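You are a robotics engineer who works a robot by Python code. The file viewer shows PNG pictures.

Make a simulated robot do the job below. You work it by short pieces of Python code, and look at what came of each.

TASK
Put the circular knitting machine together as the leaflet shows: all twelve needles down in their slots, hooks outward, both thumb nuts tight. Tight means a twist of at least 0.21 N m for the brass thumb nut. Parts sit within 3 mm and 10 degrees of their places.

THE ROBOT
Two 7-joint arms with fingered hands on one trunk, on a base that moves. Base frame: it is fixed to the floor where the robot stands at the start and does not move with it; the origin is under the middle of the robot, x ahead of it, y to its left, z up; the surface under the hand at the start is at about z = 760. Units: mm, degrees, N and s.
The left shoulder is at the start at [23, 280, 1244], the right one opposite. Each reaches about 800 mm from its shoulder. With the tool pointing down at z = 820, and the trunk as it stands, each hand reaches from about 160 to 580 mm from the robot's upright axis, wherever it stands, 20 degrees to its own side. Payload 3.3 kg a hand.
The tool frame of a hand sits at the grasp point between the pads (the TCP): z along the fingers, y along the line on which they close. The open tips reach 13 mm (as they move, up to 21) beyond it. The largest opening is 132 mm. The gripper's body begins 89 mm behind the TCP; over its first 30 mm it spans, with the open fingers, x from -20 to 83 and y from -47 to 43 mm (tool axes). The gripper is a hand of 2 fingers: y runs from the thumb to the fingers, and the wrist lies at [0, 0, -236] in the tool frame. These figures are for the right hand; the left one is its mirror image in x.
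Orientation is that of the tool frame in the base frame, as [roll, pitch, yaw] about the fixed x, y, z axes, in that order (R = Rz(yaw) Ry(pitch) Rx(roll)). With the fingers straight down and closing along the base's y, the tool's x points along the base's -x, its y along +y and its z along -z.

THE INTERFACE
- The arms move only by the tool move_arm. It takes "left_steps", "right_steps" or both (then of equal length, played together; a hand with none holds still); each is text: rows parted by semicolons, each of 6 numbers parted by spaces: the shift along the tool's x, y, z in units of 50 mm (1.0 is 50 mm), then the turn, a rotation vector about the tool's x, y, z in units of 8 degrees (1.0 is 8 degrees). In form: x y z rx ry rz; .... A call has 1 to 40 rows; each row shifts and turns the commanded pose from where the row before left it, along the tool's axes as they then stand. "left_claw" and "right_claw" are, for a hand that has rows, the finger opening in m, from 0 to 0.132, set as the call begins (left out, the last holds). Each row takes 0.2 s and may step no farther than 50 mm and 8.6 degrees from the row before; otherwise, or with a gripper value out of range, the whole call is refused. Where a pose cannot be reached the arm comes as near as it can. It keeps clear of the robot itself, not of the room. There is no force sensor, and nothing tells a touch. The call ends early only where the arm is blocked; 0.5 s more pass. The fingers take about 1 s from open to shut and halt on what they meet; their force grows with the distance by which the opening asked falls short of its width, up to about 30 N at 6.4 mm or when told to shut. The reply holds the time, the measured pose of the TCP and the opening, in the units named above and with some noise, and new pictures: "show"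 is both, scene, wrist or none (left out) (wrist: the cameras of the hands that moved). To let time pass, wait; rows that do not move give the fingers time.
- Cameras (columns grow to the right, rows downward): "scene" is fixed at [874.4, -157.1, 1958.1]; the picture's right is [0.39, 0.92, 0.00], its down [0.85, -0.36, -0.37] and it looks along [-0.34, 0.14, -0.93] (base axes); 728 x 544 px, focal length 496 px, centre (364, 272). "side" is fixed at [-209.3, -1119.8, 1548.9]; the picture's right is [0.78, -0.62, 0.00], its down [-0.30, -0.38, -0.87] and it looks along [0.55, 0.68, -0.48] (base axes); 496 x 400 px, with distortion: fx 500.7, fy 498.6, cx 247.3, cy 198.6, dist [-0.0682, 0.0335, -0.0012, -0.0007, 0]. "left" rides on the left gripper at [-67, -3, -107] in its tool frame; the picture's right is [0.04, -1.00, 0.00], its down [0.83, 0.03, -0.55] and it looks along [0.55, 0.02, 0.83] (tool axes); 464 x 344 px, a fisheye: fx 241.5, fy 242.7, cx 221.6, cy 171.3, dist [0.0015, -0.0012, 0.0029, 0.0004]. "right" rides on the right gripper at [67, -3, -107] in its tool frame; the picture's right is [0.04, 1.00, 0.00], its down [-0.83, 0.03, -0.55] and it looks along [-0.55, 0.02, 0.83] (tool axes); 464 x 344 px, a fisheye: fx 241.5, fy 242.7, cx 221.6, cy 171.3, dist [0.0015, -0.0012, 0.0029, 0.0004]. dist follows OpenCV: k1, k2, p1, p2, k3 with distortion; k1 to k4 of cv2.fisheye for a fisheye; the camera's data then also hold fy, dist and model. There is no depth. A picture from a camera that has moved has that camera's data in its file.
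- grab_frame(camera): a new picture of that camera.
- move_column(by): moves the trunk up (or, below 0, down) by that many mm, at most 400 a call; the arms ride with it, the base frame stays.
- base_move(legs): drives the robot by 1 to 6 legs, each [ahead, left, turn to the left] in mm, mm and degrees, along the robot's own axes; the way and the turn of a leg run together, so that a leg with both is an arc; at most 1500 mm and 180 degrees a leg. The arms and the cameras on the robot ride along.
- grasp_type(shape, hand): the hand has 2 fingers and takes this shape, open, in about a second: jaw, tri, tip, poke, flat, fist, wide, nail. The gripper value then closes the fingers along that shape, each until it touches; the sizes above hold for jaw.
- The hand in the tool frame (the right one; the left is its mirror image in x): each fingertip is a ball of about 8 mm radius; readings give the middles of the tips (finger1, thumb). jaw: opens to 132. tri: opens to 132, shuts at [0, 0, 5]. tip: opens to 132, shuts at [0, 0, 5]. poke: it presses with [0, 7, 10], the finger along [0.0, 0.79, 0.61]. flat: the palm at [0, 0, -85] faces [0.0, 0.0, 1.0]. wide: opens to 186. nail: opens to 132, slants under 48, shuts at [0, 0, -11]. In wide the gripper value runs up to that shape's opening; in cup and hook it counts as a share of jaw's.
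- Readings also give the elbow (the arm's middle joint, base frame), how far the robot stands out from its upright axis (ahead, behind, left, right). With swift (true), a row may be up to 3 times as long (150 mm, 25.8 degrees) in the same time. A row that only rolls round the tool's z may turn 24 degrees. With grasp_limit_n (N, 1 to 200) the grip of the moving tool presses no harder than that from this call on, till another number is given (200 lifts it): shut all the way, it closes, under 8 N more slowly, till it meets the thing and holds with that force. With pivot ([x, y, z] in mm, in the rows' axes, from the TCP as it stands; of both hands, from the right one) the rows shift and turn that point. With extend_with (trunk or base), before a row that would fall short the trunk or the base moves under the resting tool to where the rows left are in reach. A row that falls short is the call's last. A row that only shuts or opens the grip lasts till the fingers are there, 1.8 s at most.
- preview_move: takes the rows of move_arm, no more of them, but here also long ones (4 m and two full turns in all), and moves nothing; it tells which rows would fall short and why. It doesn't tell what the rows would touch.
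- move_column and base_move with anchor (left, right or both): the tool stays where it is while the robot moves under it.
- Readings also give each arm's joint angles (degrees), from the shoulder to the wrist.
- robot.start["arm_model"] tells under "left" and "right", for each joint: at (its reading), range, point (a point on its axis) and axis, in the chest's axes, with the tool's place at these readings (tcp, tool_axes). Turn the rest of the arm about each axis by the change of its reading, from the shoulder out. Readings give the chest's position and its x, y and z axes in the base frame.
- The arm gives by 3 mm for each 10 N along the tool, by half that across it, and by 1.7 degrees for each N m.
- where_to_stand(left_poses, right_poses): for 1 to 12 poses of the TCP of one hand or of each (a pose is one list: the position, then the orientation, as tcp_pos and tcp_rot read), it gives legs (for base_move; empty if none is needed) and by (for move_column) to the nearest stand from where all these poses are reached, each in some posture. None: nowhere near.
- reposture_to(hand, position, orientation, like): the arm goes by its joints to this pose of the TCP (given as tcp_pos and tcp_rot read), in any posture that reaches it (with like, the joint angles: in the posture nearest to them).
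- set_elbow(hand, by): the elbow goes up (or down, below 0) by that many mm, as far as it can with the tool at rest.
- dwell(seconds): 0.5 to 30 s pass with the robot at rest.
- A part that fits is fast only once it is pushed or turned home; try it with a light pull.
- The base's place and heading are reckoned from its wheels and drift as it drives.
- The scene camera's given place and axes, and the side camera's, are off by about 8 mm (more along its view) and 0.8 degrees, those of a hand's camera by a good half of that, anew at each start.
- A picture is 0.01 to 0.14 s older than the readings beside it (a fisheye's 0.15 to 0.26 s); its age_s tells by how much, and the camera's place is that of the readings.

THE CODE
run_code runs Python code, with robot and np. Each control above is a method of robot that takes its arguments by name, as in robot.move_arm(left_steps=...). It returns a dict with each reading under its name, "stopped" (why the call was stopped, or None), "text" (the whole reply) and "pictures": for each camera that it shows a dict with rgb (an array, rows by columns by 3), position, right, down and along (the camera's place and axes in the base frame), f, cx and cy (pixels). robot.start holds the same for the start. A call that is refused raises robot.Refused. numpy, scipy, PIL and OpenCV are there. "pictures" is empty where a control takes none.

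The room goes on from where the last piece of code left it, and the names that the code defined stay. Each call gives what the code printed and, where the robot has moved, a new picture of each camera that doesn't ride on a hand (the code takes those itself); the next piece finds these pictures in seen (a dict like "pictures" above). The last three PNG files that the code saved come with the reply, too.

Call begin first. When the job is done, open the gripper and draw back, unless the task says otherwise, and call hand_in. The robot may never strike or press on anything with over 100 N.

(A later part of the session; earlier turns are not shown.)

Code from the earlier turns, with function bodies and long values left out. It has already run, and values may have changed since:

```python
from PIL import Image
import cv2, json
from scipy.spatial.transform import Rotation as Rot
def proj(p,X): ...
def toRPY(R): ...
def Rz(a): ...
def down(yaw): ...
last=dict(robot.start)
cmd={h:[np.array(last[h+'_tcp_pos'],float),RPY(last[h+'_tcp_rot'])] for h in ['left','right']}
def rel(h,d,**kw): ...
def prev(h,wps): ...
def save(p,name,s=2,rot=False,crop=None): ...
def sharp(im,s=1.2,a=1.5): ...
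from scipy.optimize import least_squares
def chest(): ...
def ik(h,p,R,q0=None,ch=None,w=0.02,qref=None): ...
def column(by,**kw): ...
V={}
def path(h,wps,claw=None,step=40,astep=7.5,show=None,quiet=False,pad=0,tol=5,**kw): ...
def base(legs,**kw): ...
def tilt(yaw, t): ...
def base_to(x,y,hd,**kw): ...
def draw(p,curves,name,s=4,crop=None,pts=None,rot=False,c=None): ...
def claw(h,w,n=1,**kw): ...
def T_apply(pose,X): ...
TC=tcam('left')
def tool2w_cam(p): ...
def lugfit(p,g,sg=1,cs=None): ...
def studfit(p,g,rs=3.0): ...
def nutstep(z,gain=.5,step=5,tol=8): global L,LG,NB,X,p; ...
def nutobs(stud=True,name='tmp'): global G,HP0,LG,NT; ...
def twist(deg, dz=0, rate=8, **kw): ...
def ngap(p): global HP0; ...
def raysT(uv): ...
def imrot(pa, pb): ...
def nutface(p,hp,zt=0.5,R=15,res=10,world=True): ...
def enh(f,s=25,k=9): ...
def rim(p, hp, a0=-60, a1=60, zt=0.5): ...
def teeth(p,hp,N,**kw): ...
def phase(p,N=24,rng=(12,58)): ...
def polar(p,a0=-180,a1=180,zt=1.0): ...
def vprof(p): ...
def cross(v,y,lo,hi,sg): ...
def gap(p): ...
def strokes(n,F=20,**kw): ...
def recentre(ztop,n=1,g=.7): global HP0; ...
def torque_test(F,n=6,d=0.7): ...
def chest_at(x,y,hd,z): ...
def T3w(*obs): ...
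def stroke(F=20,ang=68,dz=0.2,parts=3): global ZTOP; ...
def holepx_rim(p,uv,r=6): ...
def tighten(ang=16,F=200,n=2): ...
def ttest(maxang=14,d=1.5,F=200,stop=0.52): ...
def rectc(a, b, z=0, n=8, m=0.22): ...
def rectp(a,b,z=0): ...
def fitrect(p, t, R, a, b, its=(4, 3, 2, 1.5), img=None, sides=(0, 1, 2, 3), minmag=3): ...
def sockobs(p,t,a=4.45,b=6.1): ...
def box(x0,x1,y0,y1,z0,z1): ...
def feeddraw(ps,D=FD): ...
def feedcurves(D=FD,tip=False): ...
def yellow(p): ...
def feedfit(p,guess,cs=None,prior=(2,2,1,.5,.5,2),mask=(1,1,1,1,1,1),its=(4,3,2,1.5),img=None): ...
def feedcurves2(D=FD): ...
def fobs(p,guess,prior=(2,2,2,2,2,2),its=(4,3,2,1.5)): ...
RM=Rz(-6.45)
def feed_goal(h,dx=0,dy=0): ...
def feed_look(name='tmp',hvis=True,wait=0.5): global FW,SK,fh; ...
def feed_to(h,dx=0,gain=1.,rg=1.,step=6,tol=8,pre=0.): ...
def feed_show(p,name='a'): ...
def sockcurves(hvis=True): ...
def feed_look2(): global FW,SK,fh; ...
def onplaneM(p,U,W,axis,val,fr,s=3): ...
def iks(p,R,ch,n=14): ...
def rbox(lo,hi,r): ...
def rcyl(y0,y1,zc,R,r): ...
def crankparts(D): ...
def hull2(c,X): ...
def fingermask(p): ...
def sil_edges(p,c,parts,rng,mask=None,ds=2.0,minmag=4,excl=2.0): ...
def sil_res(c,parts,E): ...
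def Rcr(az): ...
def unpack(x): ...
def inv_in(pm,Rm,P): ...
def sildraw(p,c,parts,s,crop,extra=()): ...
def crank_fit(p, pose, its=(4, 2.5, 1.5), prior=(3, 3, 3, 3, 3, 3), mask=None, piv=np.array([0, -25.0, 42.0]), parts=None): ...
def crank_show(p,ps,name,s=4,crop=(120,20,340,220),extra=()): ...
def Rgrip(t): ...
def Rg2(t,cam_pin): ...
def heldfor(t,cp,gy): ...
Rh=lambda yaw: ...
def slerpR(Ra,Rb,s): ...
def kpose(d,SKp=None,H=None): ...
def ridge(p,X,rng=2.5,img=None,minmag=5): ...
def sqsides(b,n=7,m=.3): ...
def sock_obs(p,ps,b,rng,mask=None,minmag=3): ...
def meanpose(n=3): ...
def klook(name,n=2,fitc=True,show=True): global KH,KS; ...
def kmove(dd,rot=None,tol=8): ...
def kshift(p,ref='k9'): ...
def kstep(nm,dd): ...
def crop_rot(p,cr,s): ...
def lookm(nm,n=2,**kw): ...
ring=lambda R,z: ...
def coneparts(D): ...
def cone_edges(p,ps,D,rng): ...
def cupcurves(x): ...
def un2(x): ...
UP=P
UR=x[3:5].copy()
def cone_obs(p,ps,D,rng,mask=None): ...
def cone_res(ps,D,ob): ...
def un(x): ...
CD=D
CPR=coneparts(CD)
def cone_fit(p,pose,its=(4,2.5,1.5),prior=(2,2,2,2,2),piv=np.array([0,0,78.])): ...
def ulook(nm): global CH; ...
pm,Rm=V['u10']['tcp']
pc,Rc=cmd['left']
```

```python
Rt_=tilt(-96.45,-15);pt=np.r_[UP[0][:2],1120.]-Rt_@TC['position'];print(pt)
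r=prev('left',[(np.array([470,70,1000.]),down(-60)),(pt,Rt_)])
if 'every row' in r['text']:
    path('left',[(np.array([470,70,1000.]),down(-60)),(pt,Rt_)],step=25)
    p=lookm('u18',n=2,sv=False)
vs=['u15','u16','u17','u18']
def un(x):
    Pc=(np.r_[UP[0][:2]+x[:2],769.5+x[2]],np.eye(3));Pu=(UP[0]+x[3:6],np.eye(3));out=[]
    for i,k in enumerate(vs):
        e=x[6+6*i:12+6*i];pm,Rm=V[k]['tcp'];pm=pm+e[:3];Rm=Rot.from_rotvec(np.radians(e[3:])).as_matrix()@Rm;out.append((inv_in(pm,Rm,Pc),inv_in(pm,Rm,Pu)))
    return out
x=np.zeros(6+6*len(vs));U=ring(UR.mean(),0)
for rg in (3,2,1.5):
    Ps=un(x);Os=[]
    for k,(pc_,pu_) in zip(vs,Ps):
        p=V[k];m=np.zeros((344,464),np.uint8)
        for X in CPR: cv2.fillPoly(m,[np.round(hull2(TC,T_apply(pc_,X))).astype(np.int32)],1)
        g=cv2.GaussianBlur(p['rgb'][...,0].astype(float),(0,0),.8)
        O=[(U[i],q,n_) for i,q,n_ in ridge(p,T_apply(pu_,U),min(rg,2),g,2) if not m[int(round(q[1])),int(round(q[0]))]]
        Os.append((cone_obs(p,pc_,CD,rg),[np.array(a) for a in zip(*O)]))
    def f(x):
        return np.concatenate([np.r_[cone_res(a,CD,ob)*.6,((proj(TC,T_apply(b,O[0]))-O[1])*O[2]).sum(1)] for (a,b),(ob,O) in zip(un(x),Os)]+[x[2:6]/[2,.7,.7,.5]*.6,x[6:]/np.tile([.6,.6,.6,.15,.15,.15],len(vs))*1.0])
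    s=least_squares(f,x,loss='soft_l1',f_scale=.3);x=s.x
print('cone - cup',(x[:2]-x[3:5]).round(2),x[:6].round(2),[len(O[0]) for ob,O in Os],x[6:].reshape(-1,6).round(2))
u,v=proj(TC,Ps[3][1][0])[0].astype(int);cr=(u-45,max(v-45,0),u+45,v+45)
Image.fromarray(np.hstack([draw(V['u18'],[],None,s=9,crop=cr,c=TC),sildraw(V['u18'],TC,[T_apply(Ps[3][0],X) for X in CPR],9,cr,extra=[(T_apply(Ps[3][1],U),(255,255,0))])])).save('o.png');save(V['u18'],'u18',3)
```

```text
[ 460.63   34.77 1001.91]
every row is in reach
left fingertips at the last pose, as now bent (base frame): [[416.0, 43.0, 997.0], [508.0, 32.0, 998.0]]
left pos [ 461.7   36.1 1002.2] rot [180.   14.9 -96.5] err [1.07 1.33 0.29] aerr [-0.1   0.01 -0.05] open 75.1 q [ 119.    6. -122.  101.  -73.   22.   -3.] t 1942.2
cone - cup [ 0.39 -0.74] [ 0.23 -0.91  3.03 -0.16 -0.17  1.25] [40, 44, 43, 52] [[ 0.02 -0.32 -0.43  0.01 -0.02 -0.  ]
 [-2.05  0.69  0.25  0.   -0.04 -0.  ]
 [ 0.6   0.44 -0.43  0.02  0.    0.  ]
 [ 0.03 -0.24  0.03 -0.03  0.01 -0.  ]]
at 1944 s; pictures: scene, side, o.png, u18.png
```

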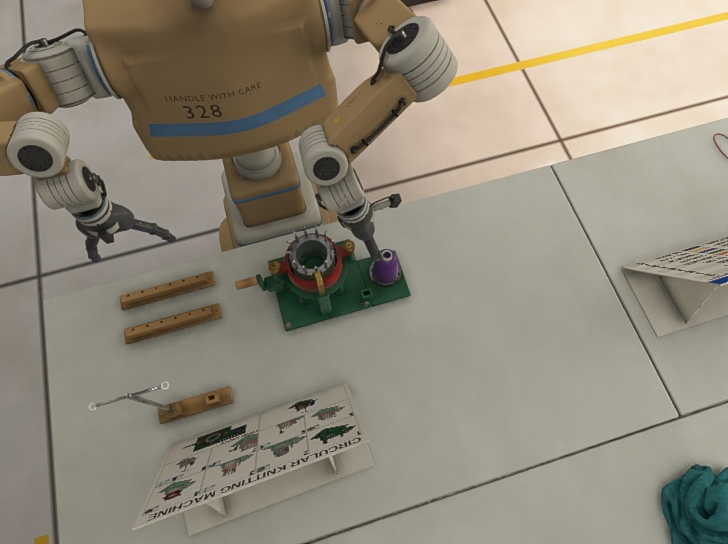

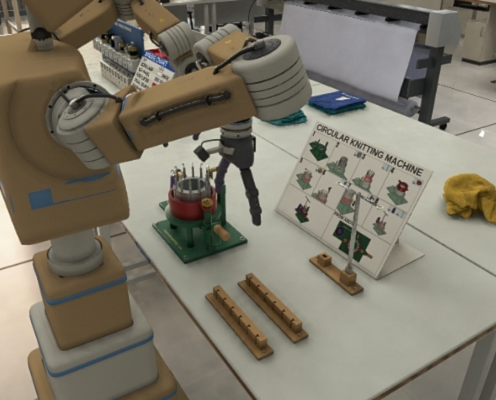

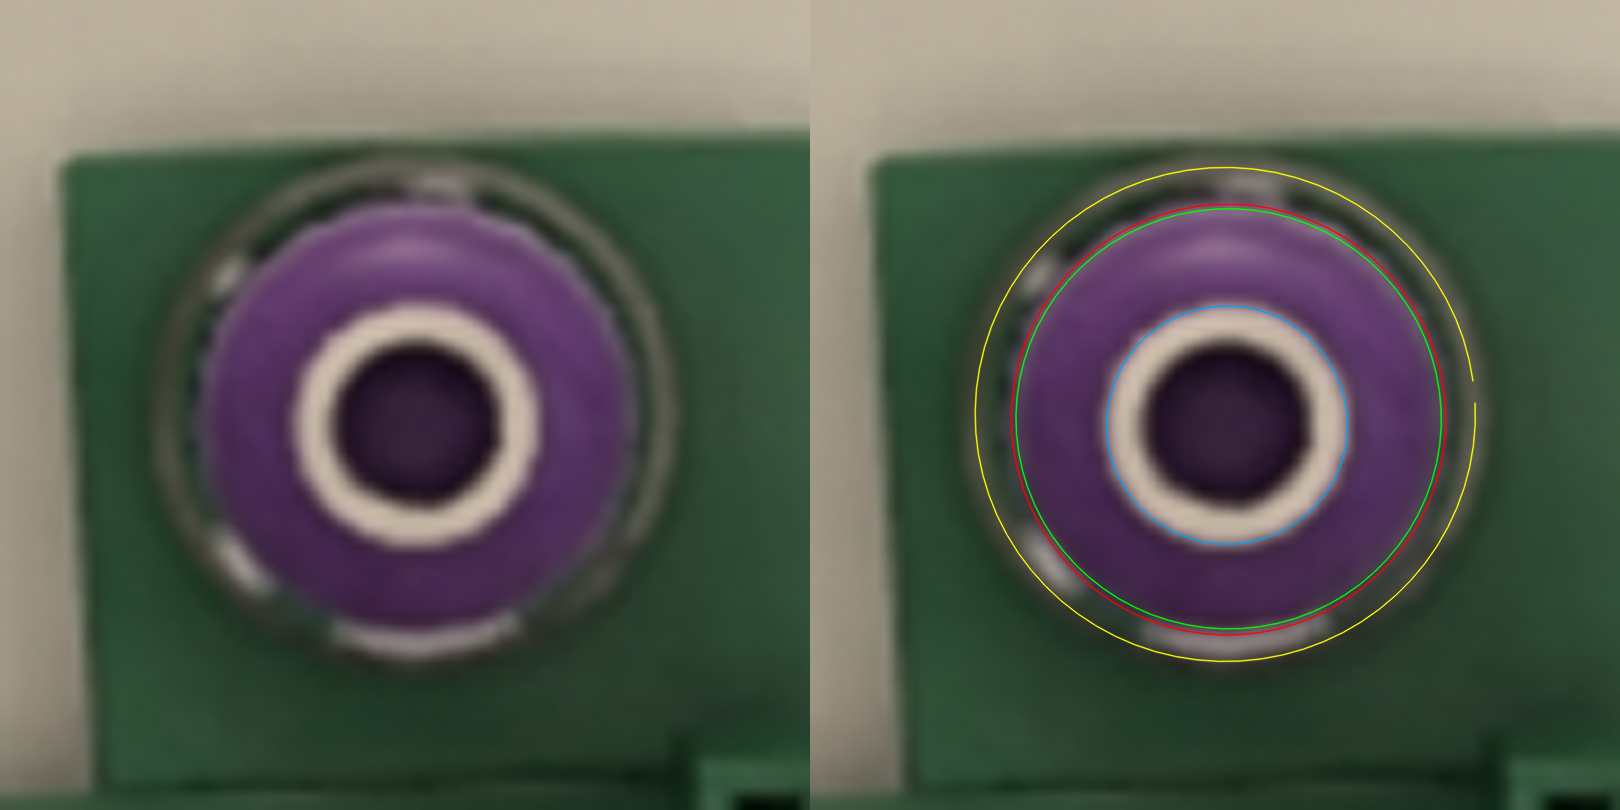

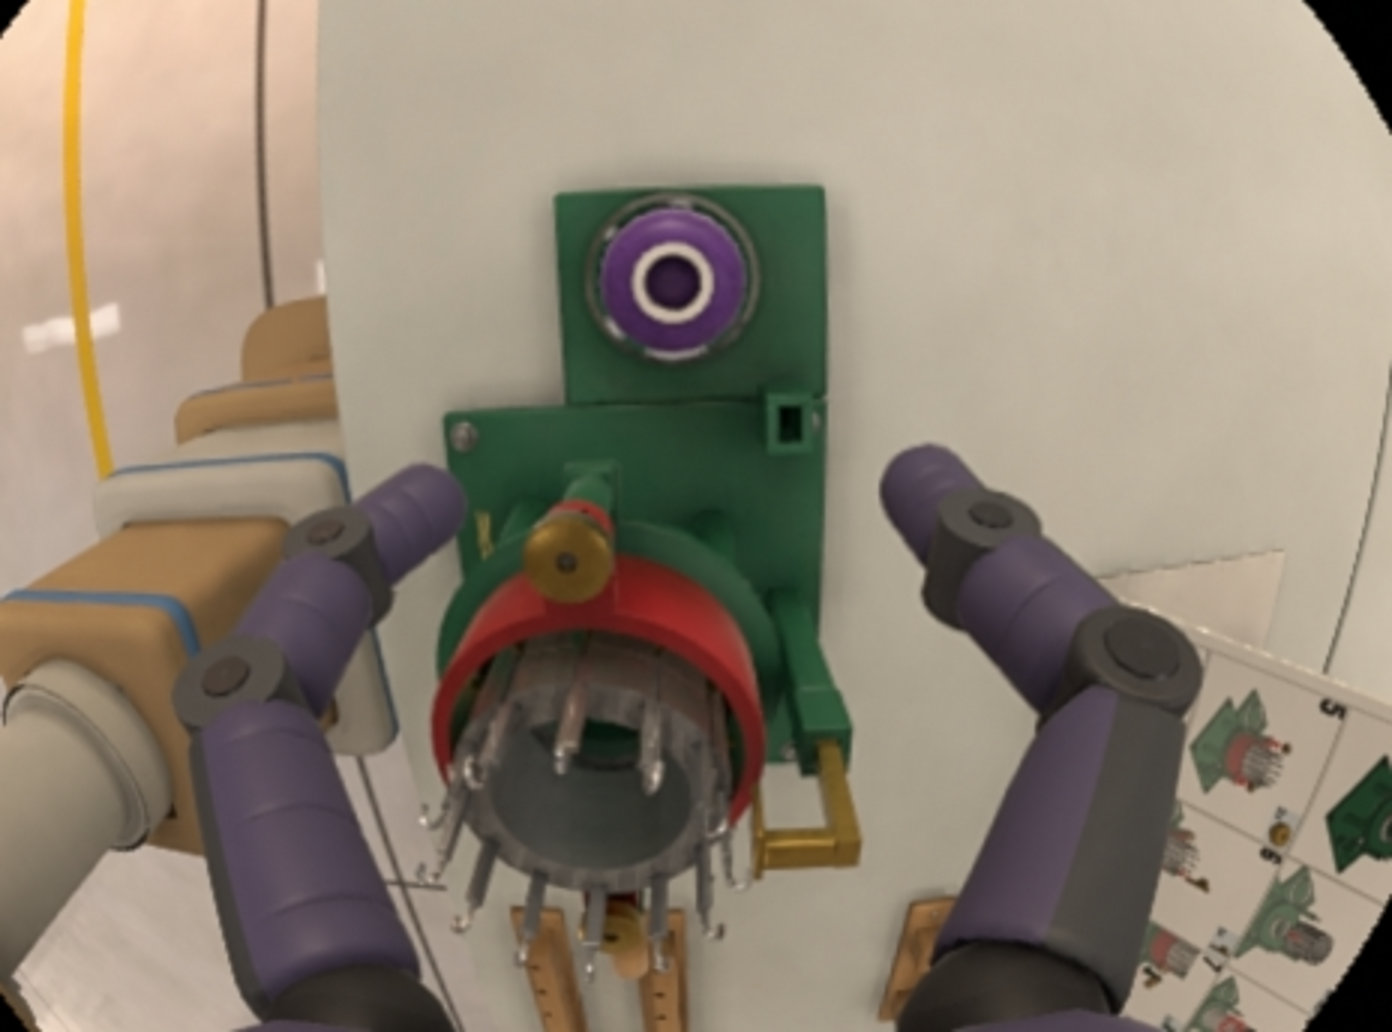

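```python
MS0=T3w(('u1',850,650),('u16',956,283),('u17',536,496),('u18',790,422))
vs=['u1','u16','u17','u18']
for k in vs: print(k,[np.round(a,2) for a in fitrect(V[k],MS0,RM,5.5,8,its=(2.5,2,1.5),img=V[k]['rgb'][...,1].astype(float))])
Rv=tilt(-96.45+40,-12)
pt=np.r_[MS0[:2]+[-2,6],1040.]-Rv@TC['position'];print(pt)
ims=[]
for k in vs:
    c=tool2w_cam(V[k]);u,v=proj(c,MS0)[0].astype(int)
    ims.append(draw(dict(V[k],rgb=np.clip(V[k]['rgb']*1.8,0,255).astype(np.uint8)),[],None,s=9,crop=(u-25,v-35,u+25,v+25),c=c))
Image.fromarray(np.hstack(ims)).save('o.png')
```

```text
[510.1   3.8 805.3] [[0.1, -0.4], [-0.6, 0.8], [1.2, 0.2], [0.1, 0.9]]
u1 [array([510.08,   3.09, 805.3 ]), array([5.45, 8.39]), np.float64(0.56)]
u16 [array([511.6 ,   3.59, 805.3 ]), array([5.32, 8.17]), np.float64(0.98)]
u17 [array([509.42,   2.75, 805.3 ]), array([5.34, 8.3 ]), np.float64(0.06)]
u18 [array([510.06,   4.22, 805.3 ]), array([5.13, 8.24]), np.float64(0.94)]
[531.77 -29.85 924.16]
at 1944 s; pictures: o.png
```

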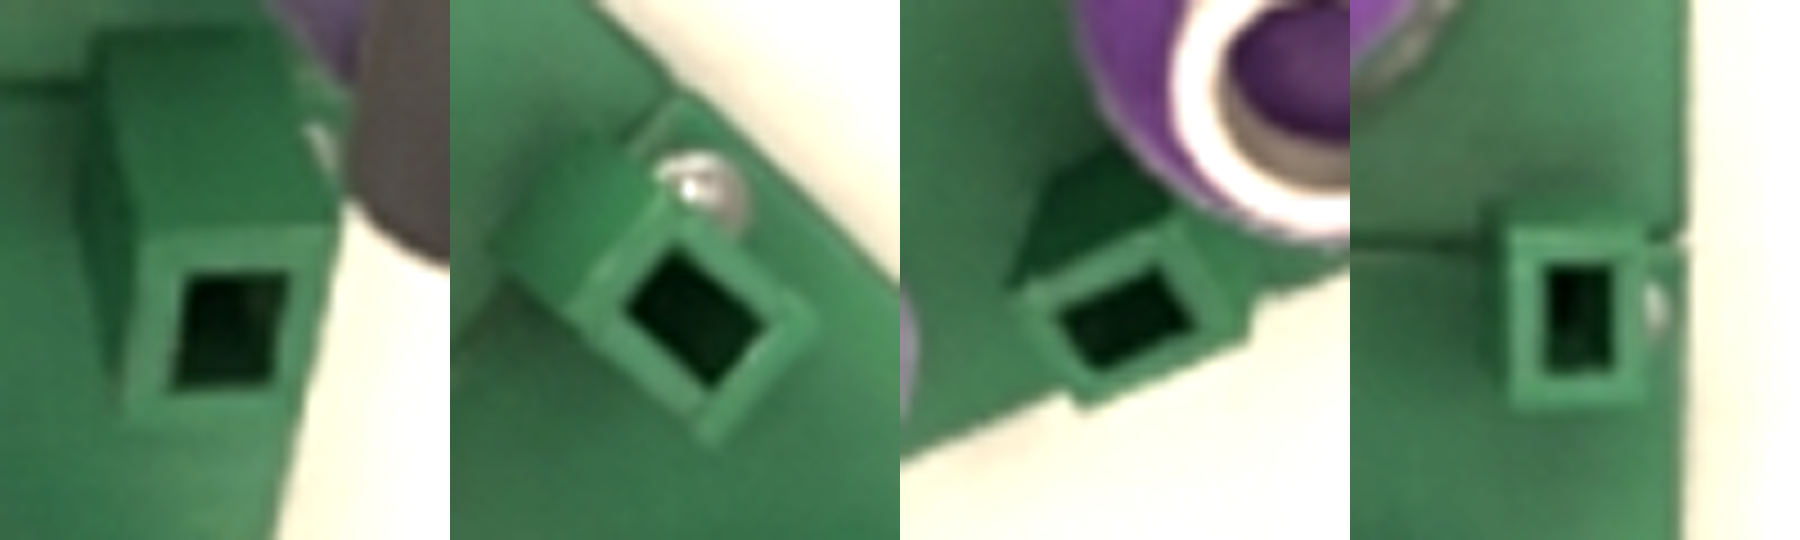

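```python
c0,A0=chest(); b0=np.array(last['robot x, y, heading'])
for st in [(40,-370,-30,1300),(40,-370,-30,1350),(20,-400,-25,1320),(0,-420,-20,1320),(20,-450,-20,1320)]:
    ch=chest_at(*st);q=np.array([95,20,-110,90,-60,0,50.]);o=[]
    for pt in ([587,-503,925],[587,-503,990],[580,-150,990],[510,3,990],[510,3,925]):
        q,e=ik('left',np.array(pt,float),tilt(-6,24),q0=q,ch=ch);o.append((q.round(0).astype(int).tolist(),round(e,1)))
    print(st,o)
print(toRPY(tilt(-6,24)),tilt(-6,24)@TC['position'])
```

```text
(40, -370, -30, 1300) [([86, 1, -107, 56, -69, -19, 80], np.float64(0.0)), ([100, 0, -117, 66, -69, -5, 91], np.float64(0.0)), ([100, 77, -108, 125, -73, -26, 70], np.float64(0.0)), ([44, 118, -76, 132, -36, -18, 36], np.float64(0.0)), ([15, 110, -72, 126, -11, -24, 31], np.float64(0.0))]
(40, -370, -30, 1350) [([49, 2, -40, 56, -47, -76, 14], np.float64(0.0)), ([41, -2, -32, 74, -1, -95, -36], np.float64(0.0)), ([2, 11, 17, 122, 27, -105, -106], np.float64(0.0)), ([10, -2, 66, 127, 18, -113, -149], np.float64(0.0)), ([35, -8, 106, 117, -43, -100, -133], np.float64(0.0))]
(20, -400, -25, 1320) [([52, 0, -36, 54, -49, -77, 7], np.float64(0.0)), ([45, -5, -29, 72, -2, -96, -42], np.float64(0.0)), ([14, 9, 21, 116, 16, -108, -107], np.float64(0.0)), ([21, 2, 66, 121, 0, -115, -139], np.float64(2.2)), ([31, -4, 89, 113, -35, -104, -128], np.float64(0.0))]
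(0, -420, -20, 1320) [([58, -4, -41, 41, -43, -68, 0], np.float64(0.0)), ([59, -6, -27, 49, -52, -83, 0], np.float64(0.0)), ([23, 7, 22, 105, 7, -104, -106], np.float64(0.0)), ([29, 4, 65, 111, -15, -112, -129], np.float64(0.0)), ([29, 0, 77, 102, -37, -101, -118], np.float64(0.0))]
(20, -450, -20, 1320) [([75, 3, -86, 50, -67, -34, 53], np.float64(0.0)), ([94, 2, -111, 62, -67, -11, 75], np.float64(0.0)), ([86, 72, -95, 106, -63, -21, 43], np.float64(0.0)), ([24, 105, -54, 110, -35, -7, 24], np.float64(0.0)), ([14, 97, -54, 103, -26, -10, 20], np.float64(0.0))]
[180. -24.  -6.] [-104.57   13.18   66.62]
at 1944 s; pictures: none, as the robot has not moved
```

```python
pc,Rc=cmd['left']
wps=[(np.array([470,60,1030.]),down(-50)),(np.array([480,60,1040.]),tilt(17,10))]
r=prev('left',wps);assert 'every row' in r['text']
path('left',wps,claw=50)
column(1305-last['chest position'][2])
base([[0,0,-23.2]])
base_to(38,-370,-30)
p=lookm('t0',s=3)
```

```text
every row is in reach
left fingertips at the last pose, as now bent (base frame): [[495.0, 18.0, 1035.0], [467.0, 107.0, 1036.0]]
left pos [ 481.    61.8 1040.5] rot [-179.9  -10.    17.3] err [1.  1.8 0.5] aerr [0.09 0.03 0.32] open 49.7 q [ 123.   26. -114.  114.  -73.   13.  109.] t 1947.6
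None [70.6, -117.1, 1302.8] [[0.9934, -0.1143, -0.0099], [0.1143, 0.9934, 0.0005], [0.0098, -0.0016, 1.0]] [-587.0, 174.0]
left pos [ 480.3   60.7 1086.4] rot [-179.8  -10.    17.3] err [0. 0. 0.] aerr [0. 0. 0.] open 49.7 q [ 114.   28. -103.  113.  -84.   10.  107.] t 1948.7
right pos [ 316.4 -420.4 1097.5] rot [179.9  -0.2 173.5] err [0. 0. 0.] aerr [0. 0. 0.] open 131.8 q [120.  46. -99. 136. -84.  23.  90.] t 1948.7
None [] [65.7, -115.8, -29.5] [422.0, 295.0, 451.0, 535.0]
left pos [ 516.9 -117.5 1086.8] rot [-179.7   -9.9   -6. ] err [0. 0. 0.] aerr [0. 0. 0.] open 49.7 q [ 115.   28. -103.  112.  -84.   10.  107.] t 1950.2
right pos [ 175.9 -494.3 1097.5] rot [179.9  -0.2 150.2] err [0. 0. 0.] aerr [0. 0. 0.] open 131.8 q [120.  46. -99. 136. -84.  23.  90.] t 1950.2
None [] [41.4, -371.9, -29.6] [421.0, 281.0, 456.0, 531.0]
left pos [ 490.  -368.7 1087. ] rot [-180.   -10.    -5.8] err [0. 0. 0.] aerr [0. 0. 0.] open 49.7 q [ 115.   28. -103.  113.  -84.   10.  107.] t 1952.2
right pos [ 149.8 -745.4 1099.7] rot [-180.    -0.1  150.6] err [0. 0. 0.] aerr [0. 0. 0.] open 131.8 q [120.  46. -99. 136. -84.  23.  91.] t 1952.2
at 1954 s; pictures: scene, side, t0.png
```

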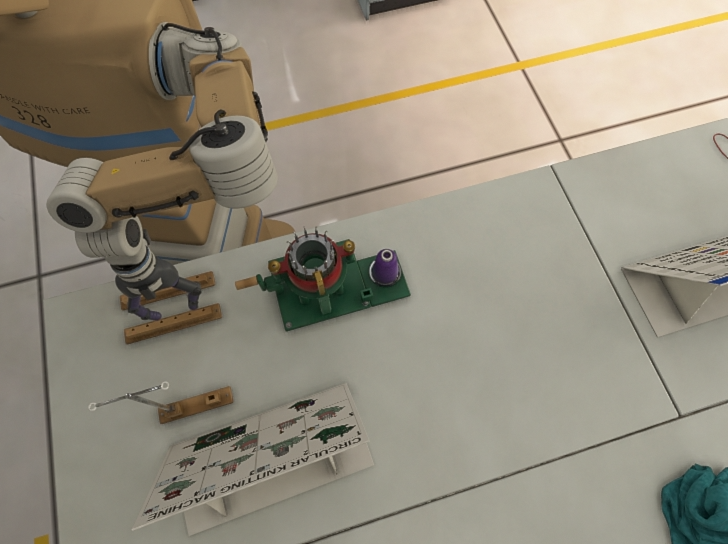

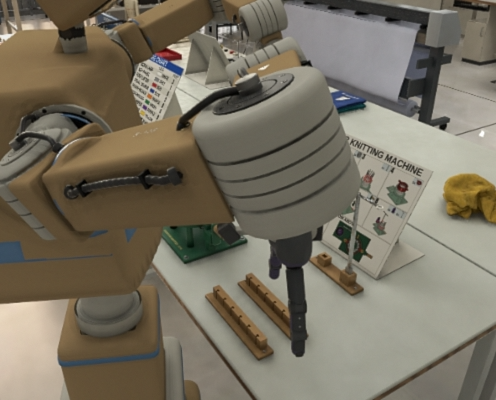

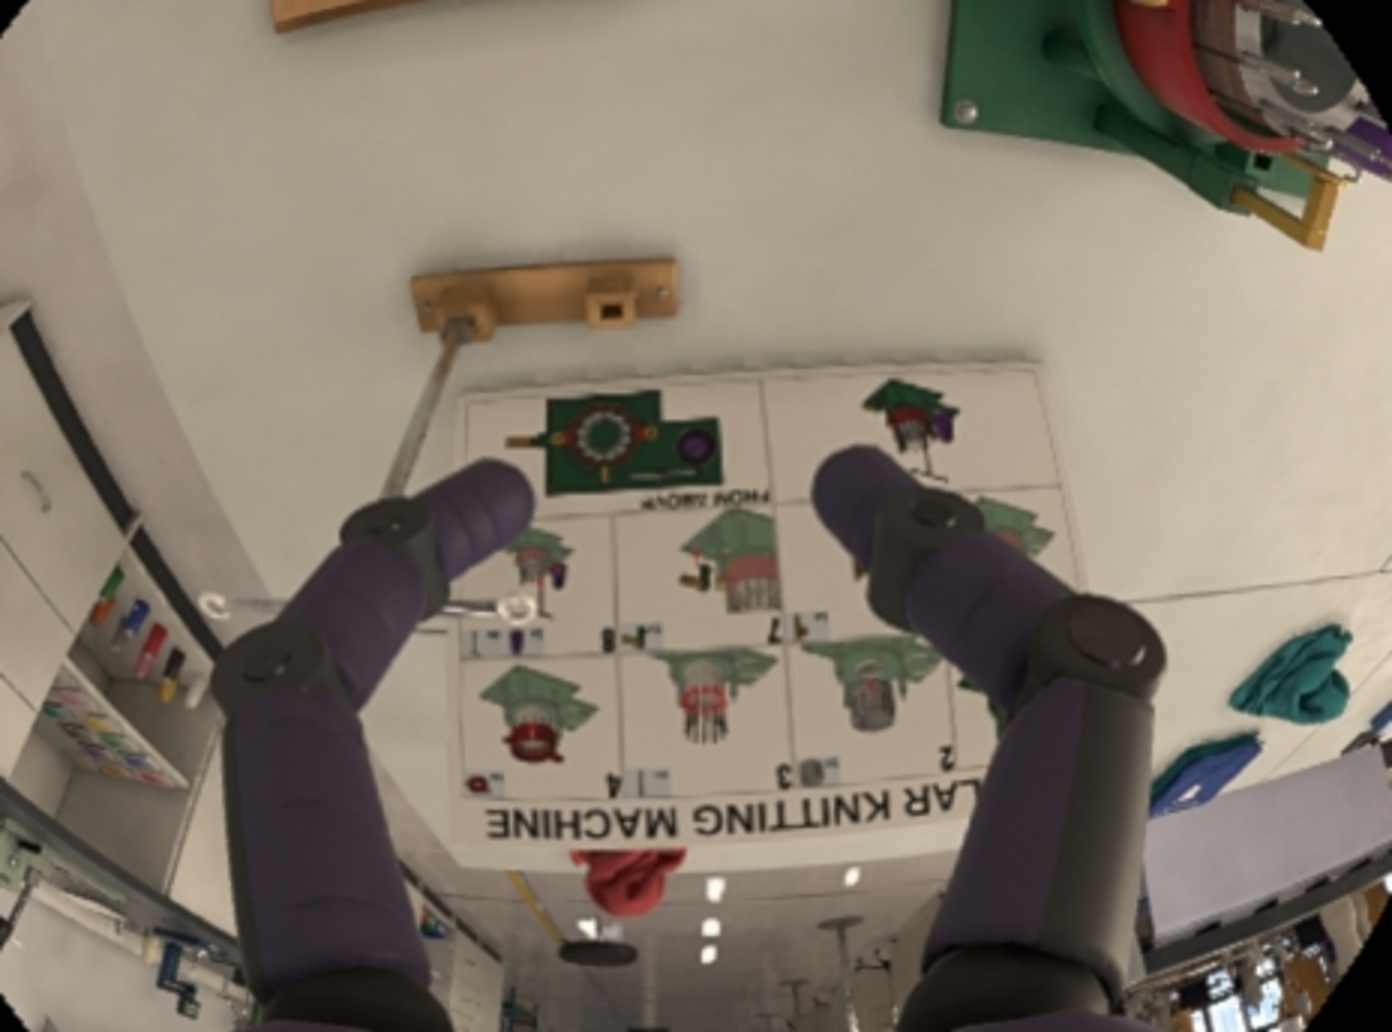

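```python
W=[('t1',[535,-497,1045],tilt(-6,8)),('t2',[530,-497,925],tilt(-6,24)),('t3',[555,-500,845],tilt(-6,24)),('t4',[556,-462,845],tilt(-45,20))]
r=prev('left',[(np.array(a,float),R) for _,a,R in [W[0],(0,[505,-497,1000],tilt(-6,20))]+W[1:]]);assert 'every row' in r['text']
for nm,a,R in W:
    wp=[(np.array(a,float),R)]
    if nm=='t2': wp=[(np.array([505,-497,1000.]),tilt(-6,20))]+wp
    path('left',wp,step=25,claw=50);lookm(nm,s=3,sv=nm!='t2')
```

```text
every row is in reach
left fingertips at the last pose, as now bent (base frame): [[533.0, -488.0, 840.0], [580.0, -440.0, 840.0]]
left pos [ 534.6 -498.  1044.9] rot [180.   -7.9  -5.9] err [-0.4 -1.  -0.1] aerr [0.01 0.1  0.1 ] open 49.7 q [ 110.    0. -120.   68.  -69.   21.   91.] t 1956.1
left pos [ 531.3 -499.1  924.3] rot [-179.7  -23.9   -5.8] err [ 1.3 -2.1 -0.7] aerr [0.28 0.07 0.32] open 49.7 q [  95.   -3. -124.   76.  -64.  -11.  106.] t 1959.9
left pos [ 554.9 -502.   845.5] rot [-179.6  -24.    -5.9] err [-0.1 -2.   0.5] aerr [ 0.36 -0.04  0.26] open 49.7 q [  80.   -5. -125.   55.  -57.  -14.   90.] t 1962.7
left pos [ 554.1 -462.5  844.4] rot [179.8 -20.2 -44.9] err [-1.9 -0.5 -0.6] aerr [-0.27 -0.01  0.03] open 50.1 q [  84.   16. -125.   77.  -39.  -13.   46.] t 1965.8
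at 1967 s; pictures: scene, side, t1.png, t3.png, t4.png
```

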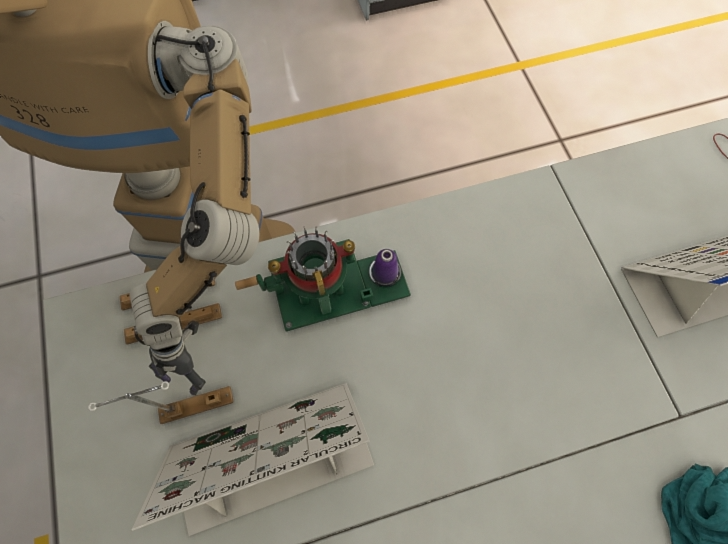

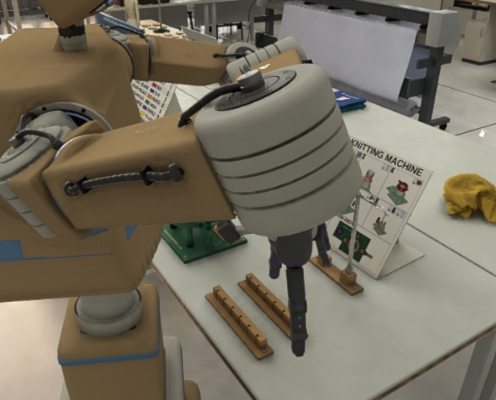

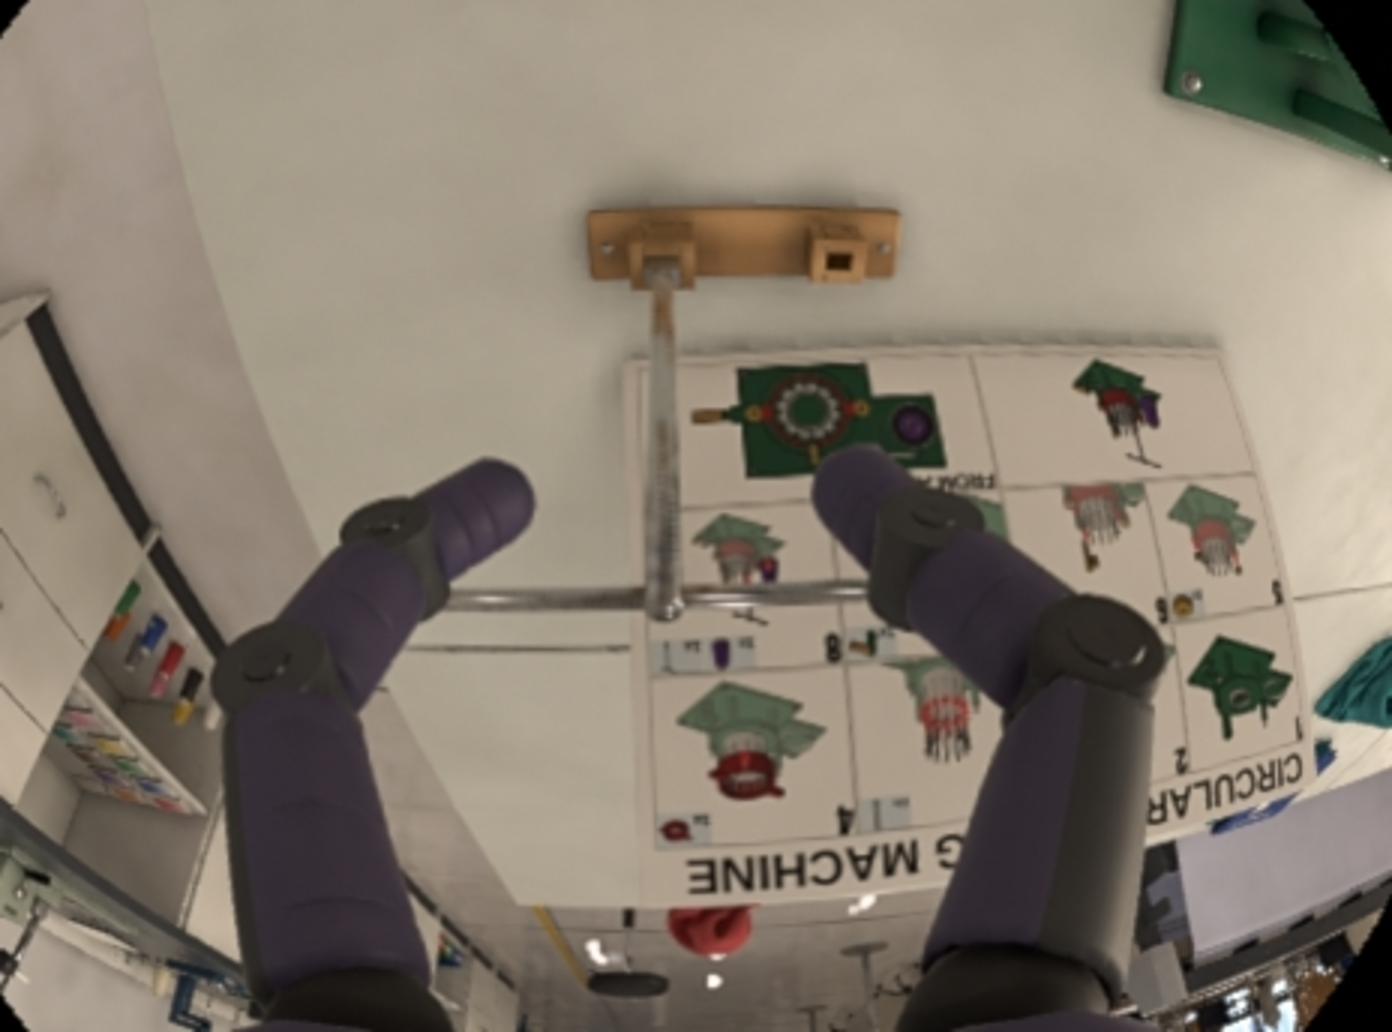

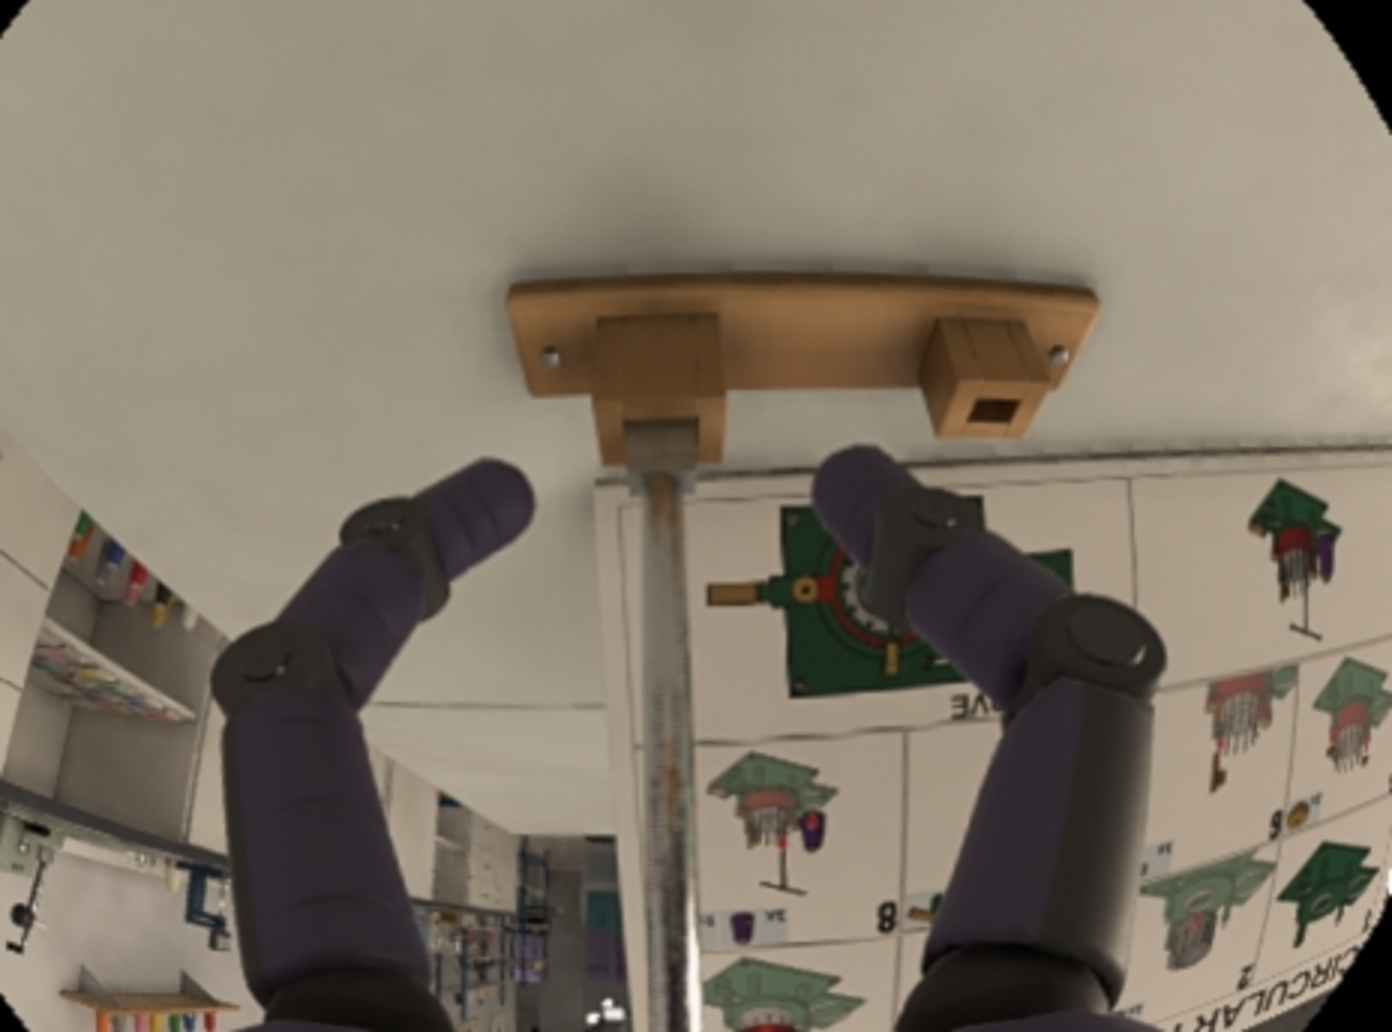

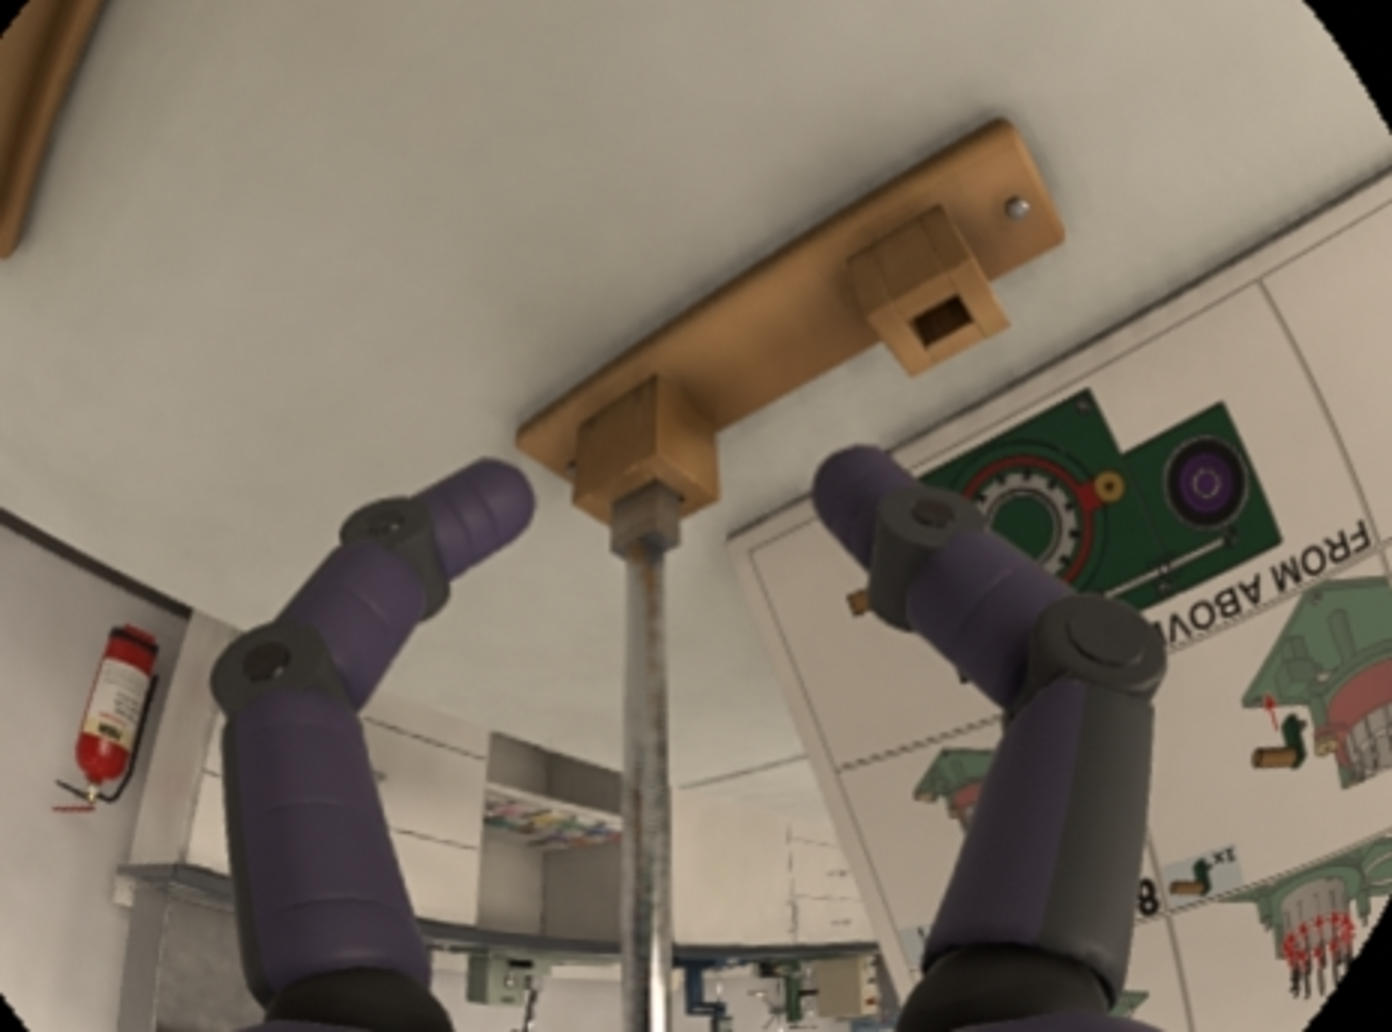

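```python
Xtop=T3w(('t1',664,597),('t0',358,605))
Xf=T3w(('t3',661,481),('t4',645,544),('t1',662,277))
Xs=T3w(('t3',993,411),('t4',941,321),('t1',838,261))
for k in ('t3','t4'): print([np.round(a,2) for a in fitrect(V[k],Xs,Rz(-5.3),4.5,6.5,its=(2.5,2,1.5),img=V[k]['rgb'][...,0].astype(float))])
ims=[]
for k in ('t2','t3','t4'):
    c=tool2w_cam(V[k]);u,v=proj(c,Xf)[0].astype(int)
    ims.append(draw(dict(V[k],rgb=np.clip(sharp(V[k]['rgb'],1,1)*1.4,0,255).astype(np.uint8)),[],None,s=9,crop=(u-35,v-60,u+35,v+35),c=c));print(k,u-35,v-60)
Image.fromarray(np.hstack(ims)).save('o.png');save(V['t2'],'t2',3)
```

```text
[ 595.2 -508.1 1007.9] [[-0.1, -0.5], [0.0, 0.3]]
[ 587.9 -507.6  813.8] [[0.5, -1.1], [0.1, 0.9], [-0.1, 0.1]]
[ 598.1 -418.4  793.4] [[0.4, -0.8], [-0.1, 0.8], [0.0, 0.2]]
[array([ 599.  , -418.38,  793.43]), array([4.85, 6.92]), np.float64(-2.09)]
[array([ 597.48, -417.95,  793.43]), array([4.87, 6.67]), np.float64(-0.84)]
t2 184 47
t3 185 98
t4 179 121
at 1967 s; pictures: o.png, t2.png
```

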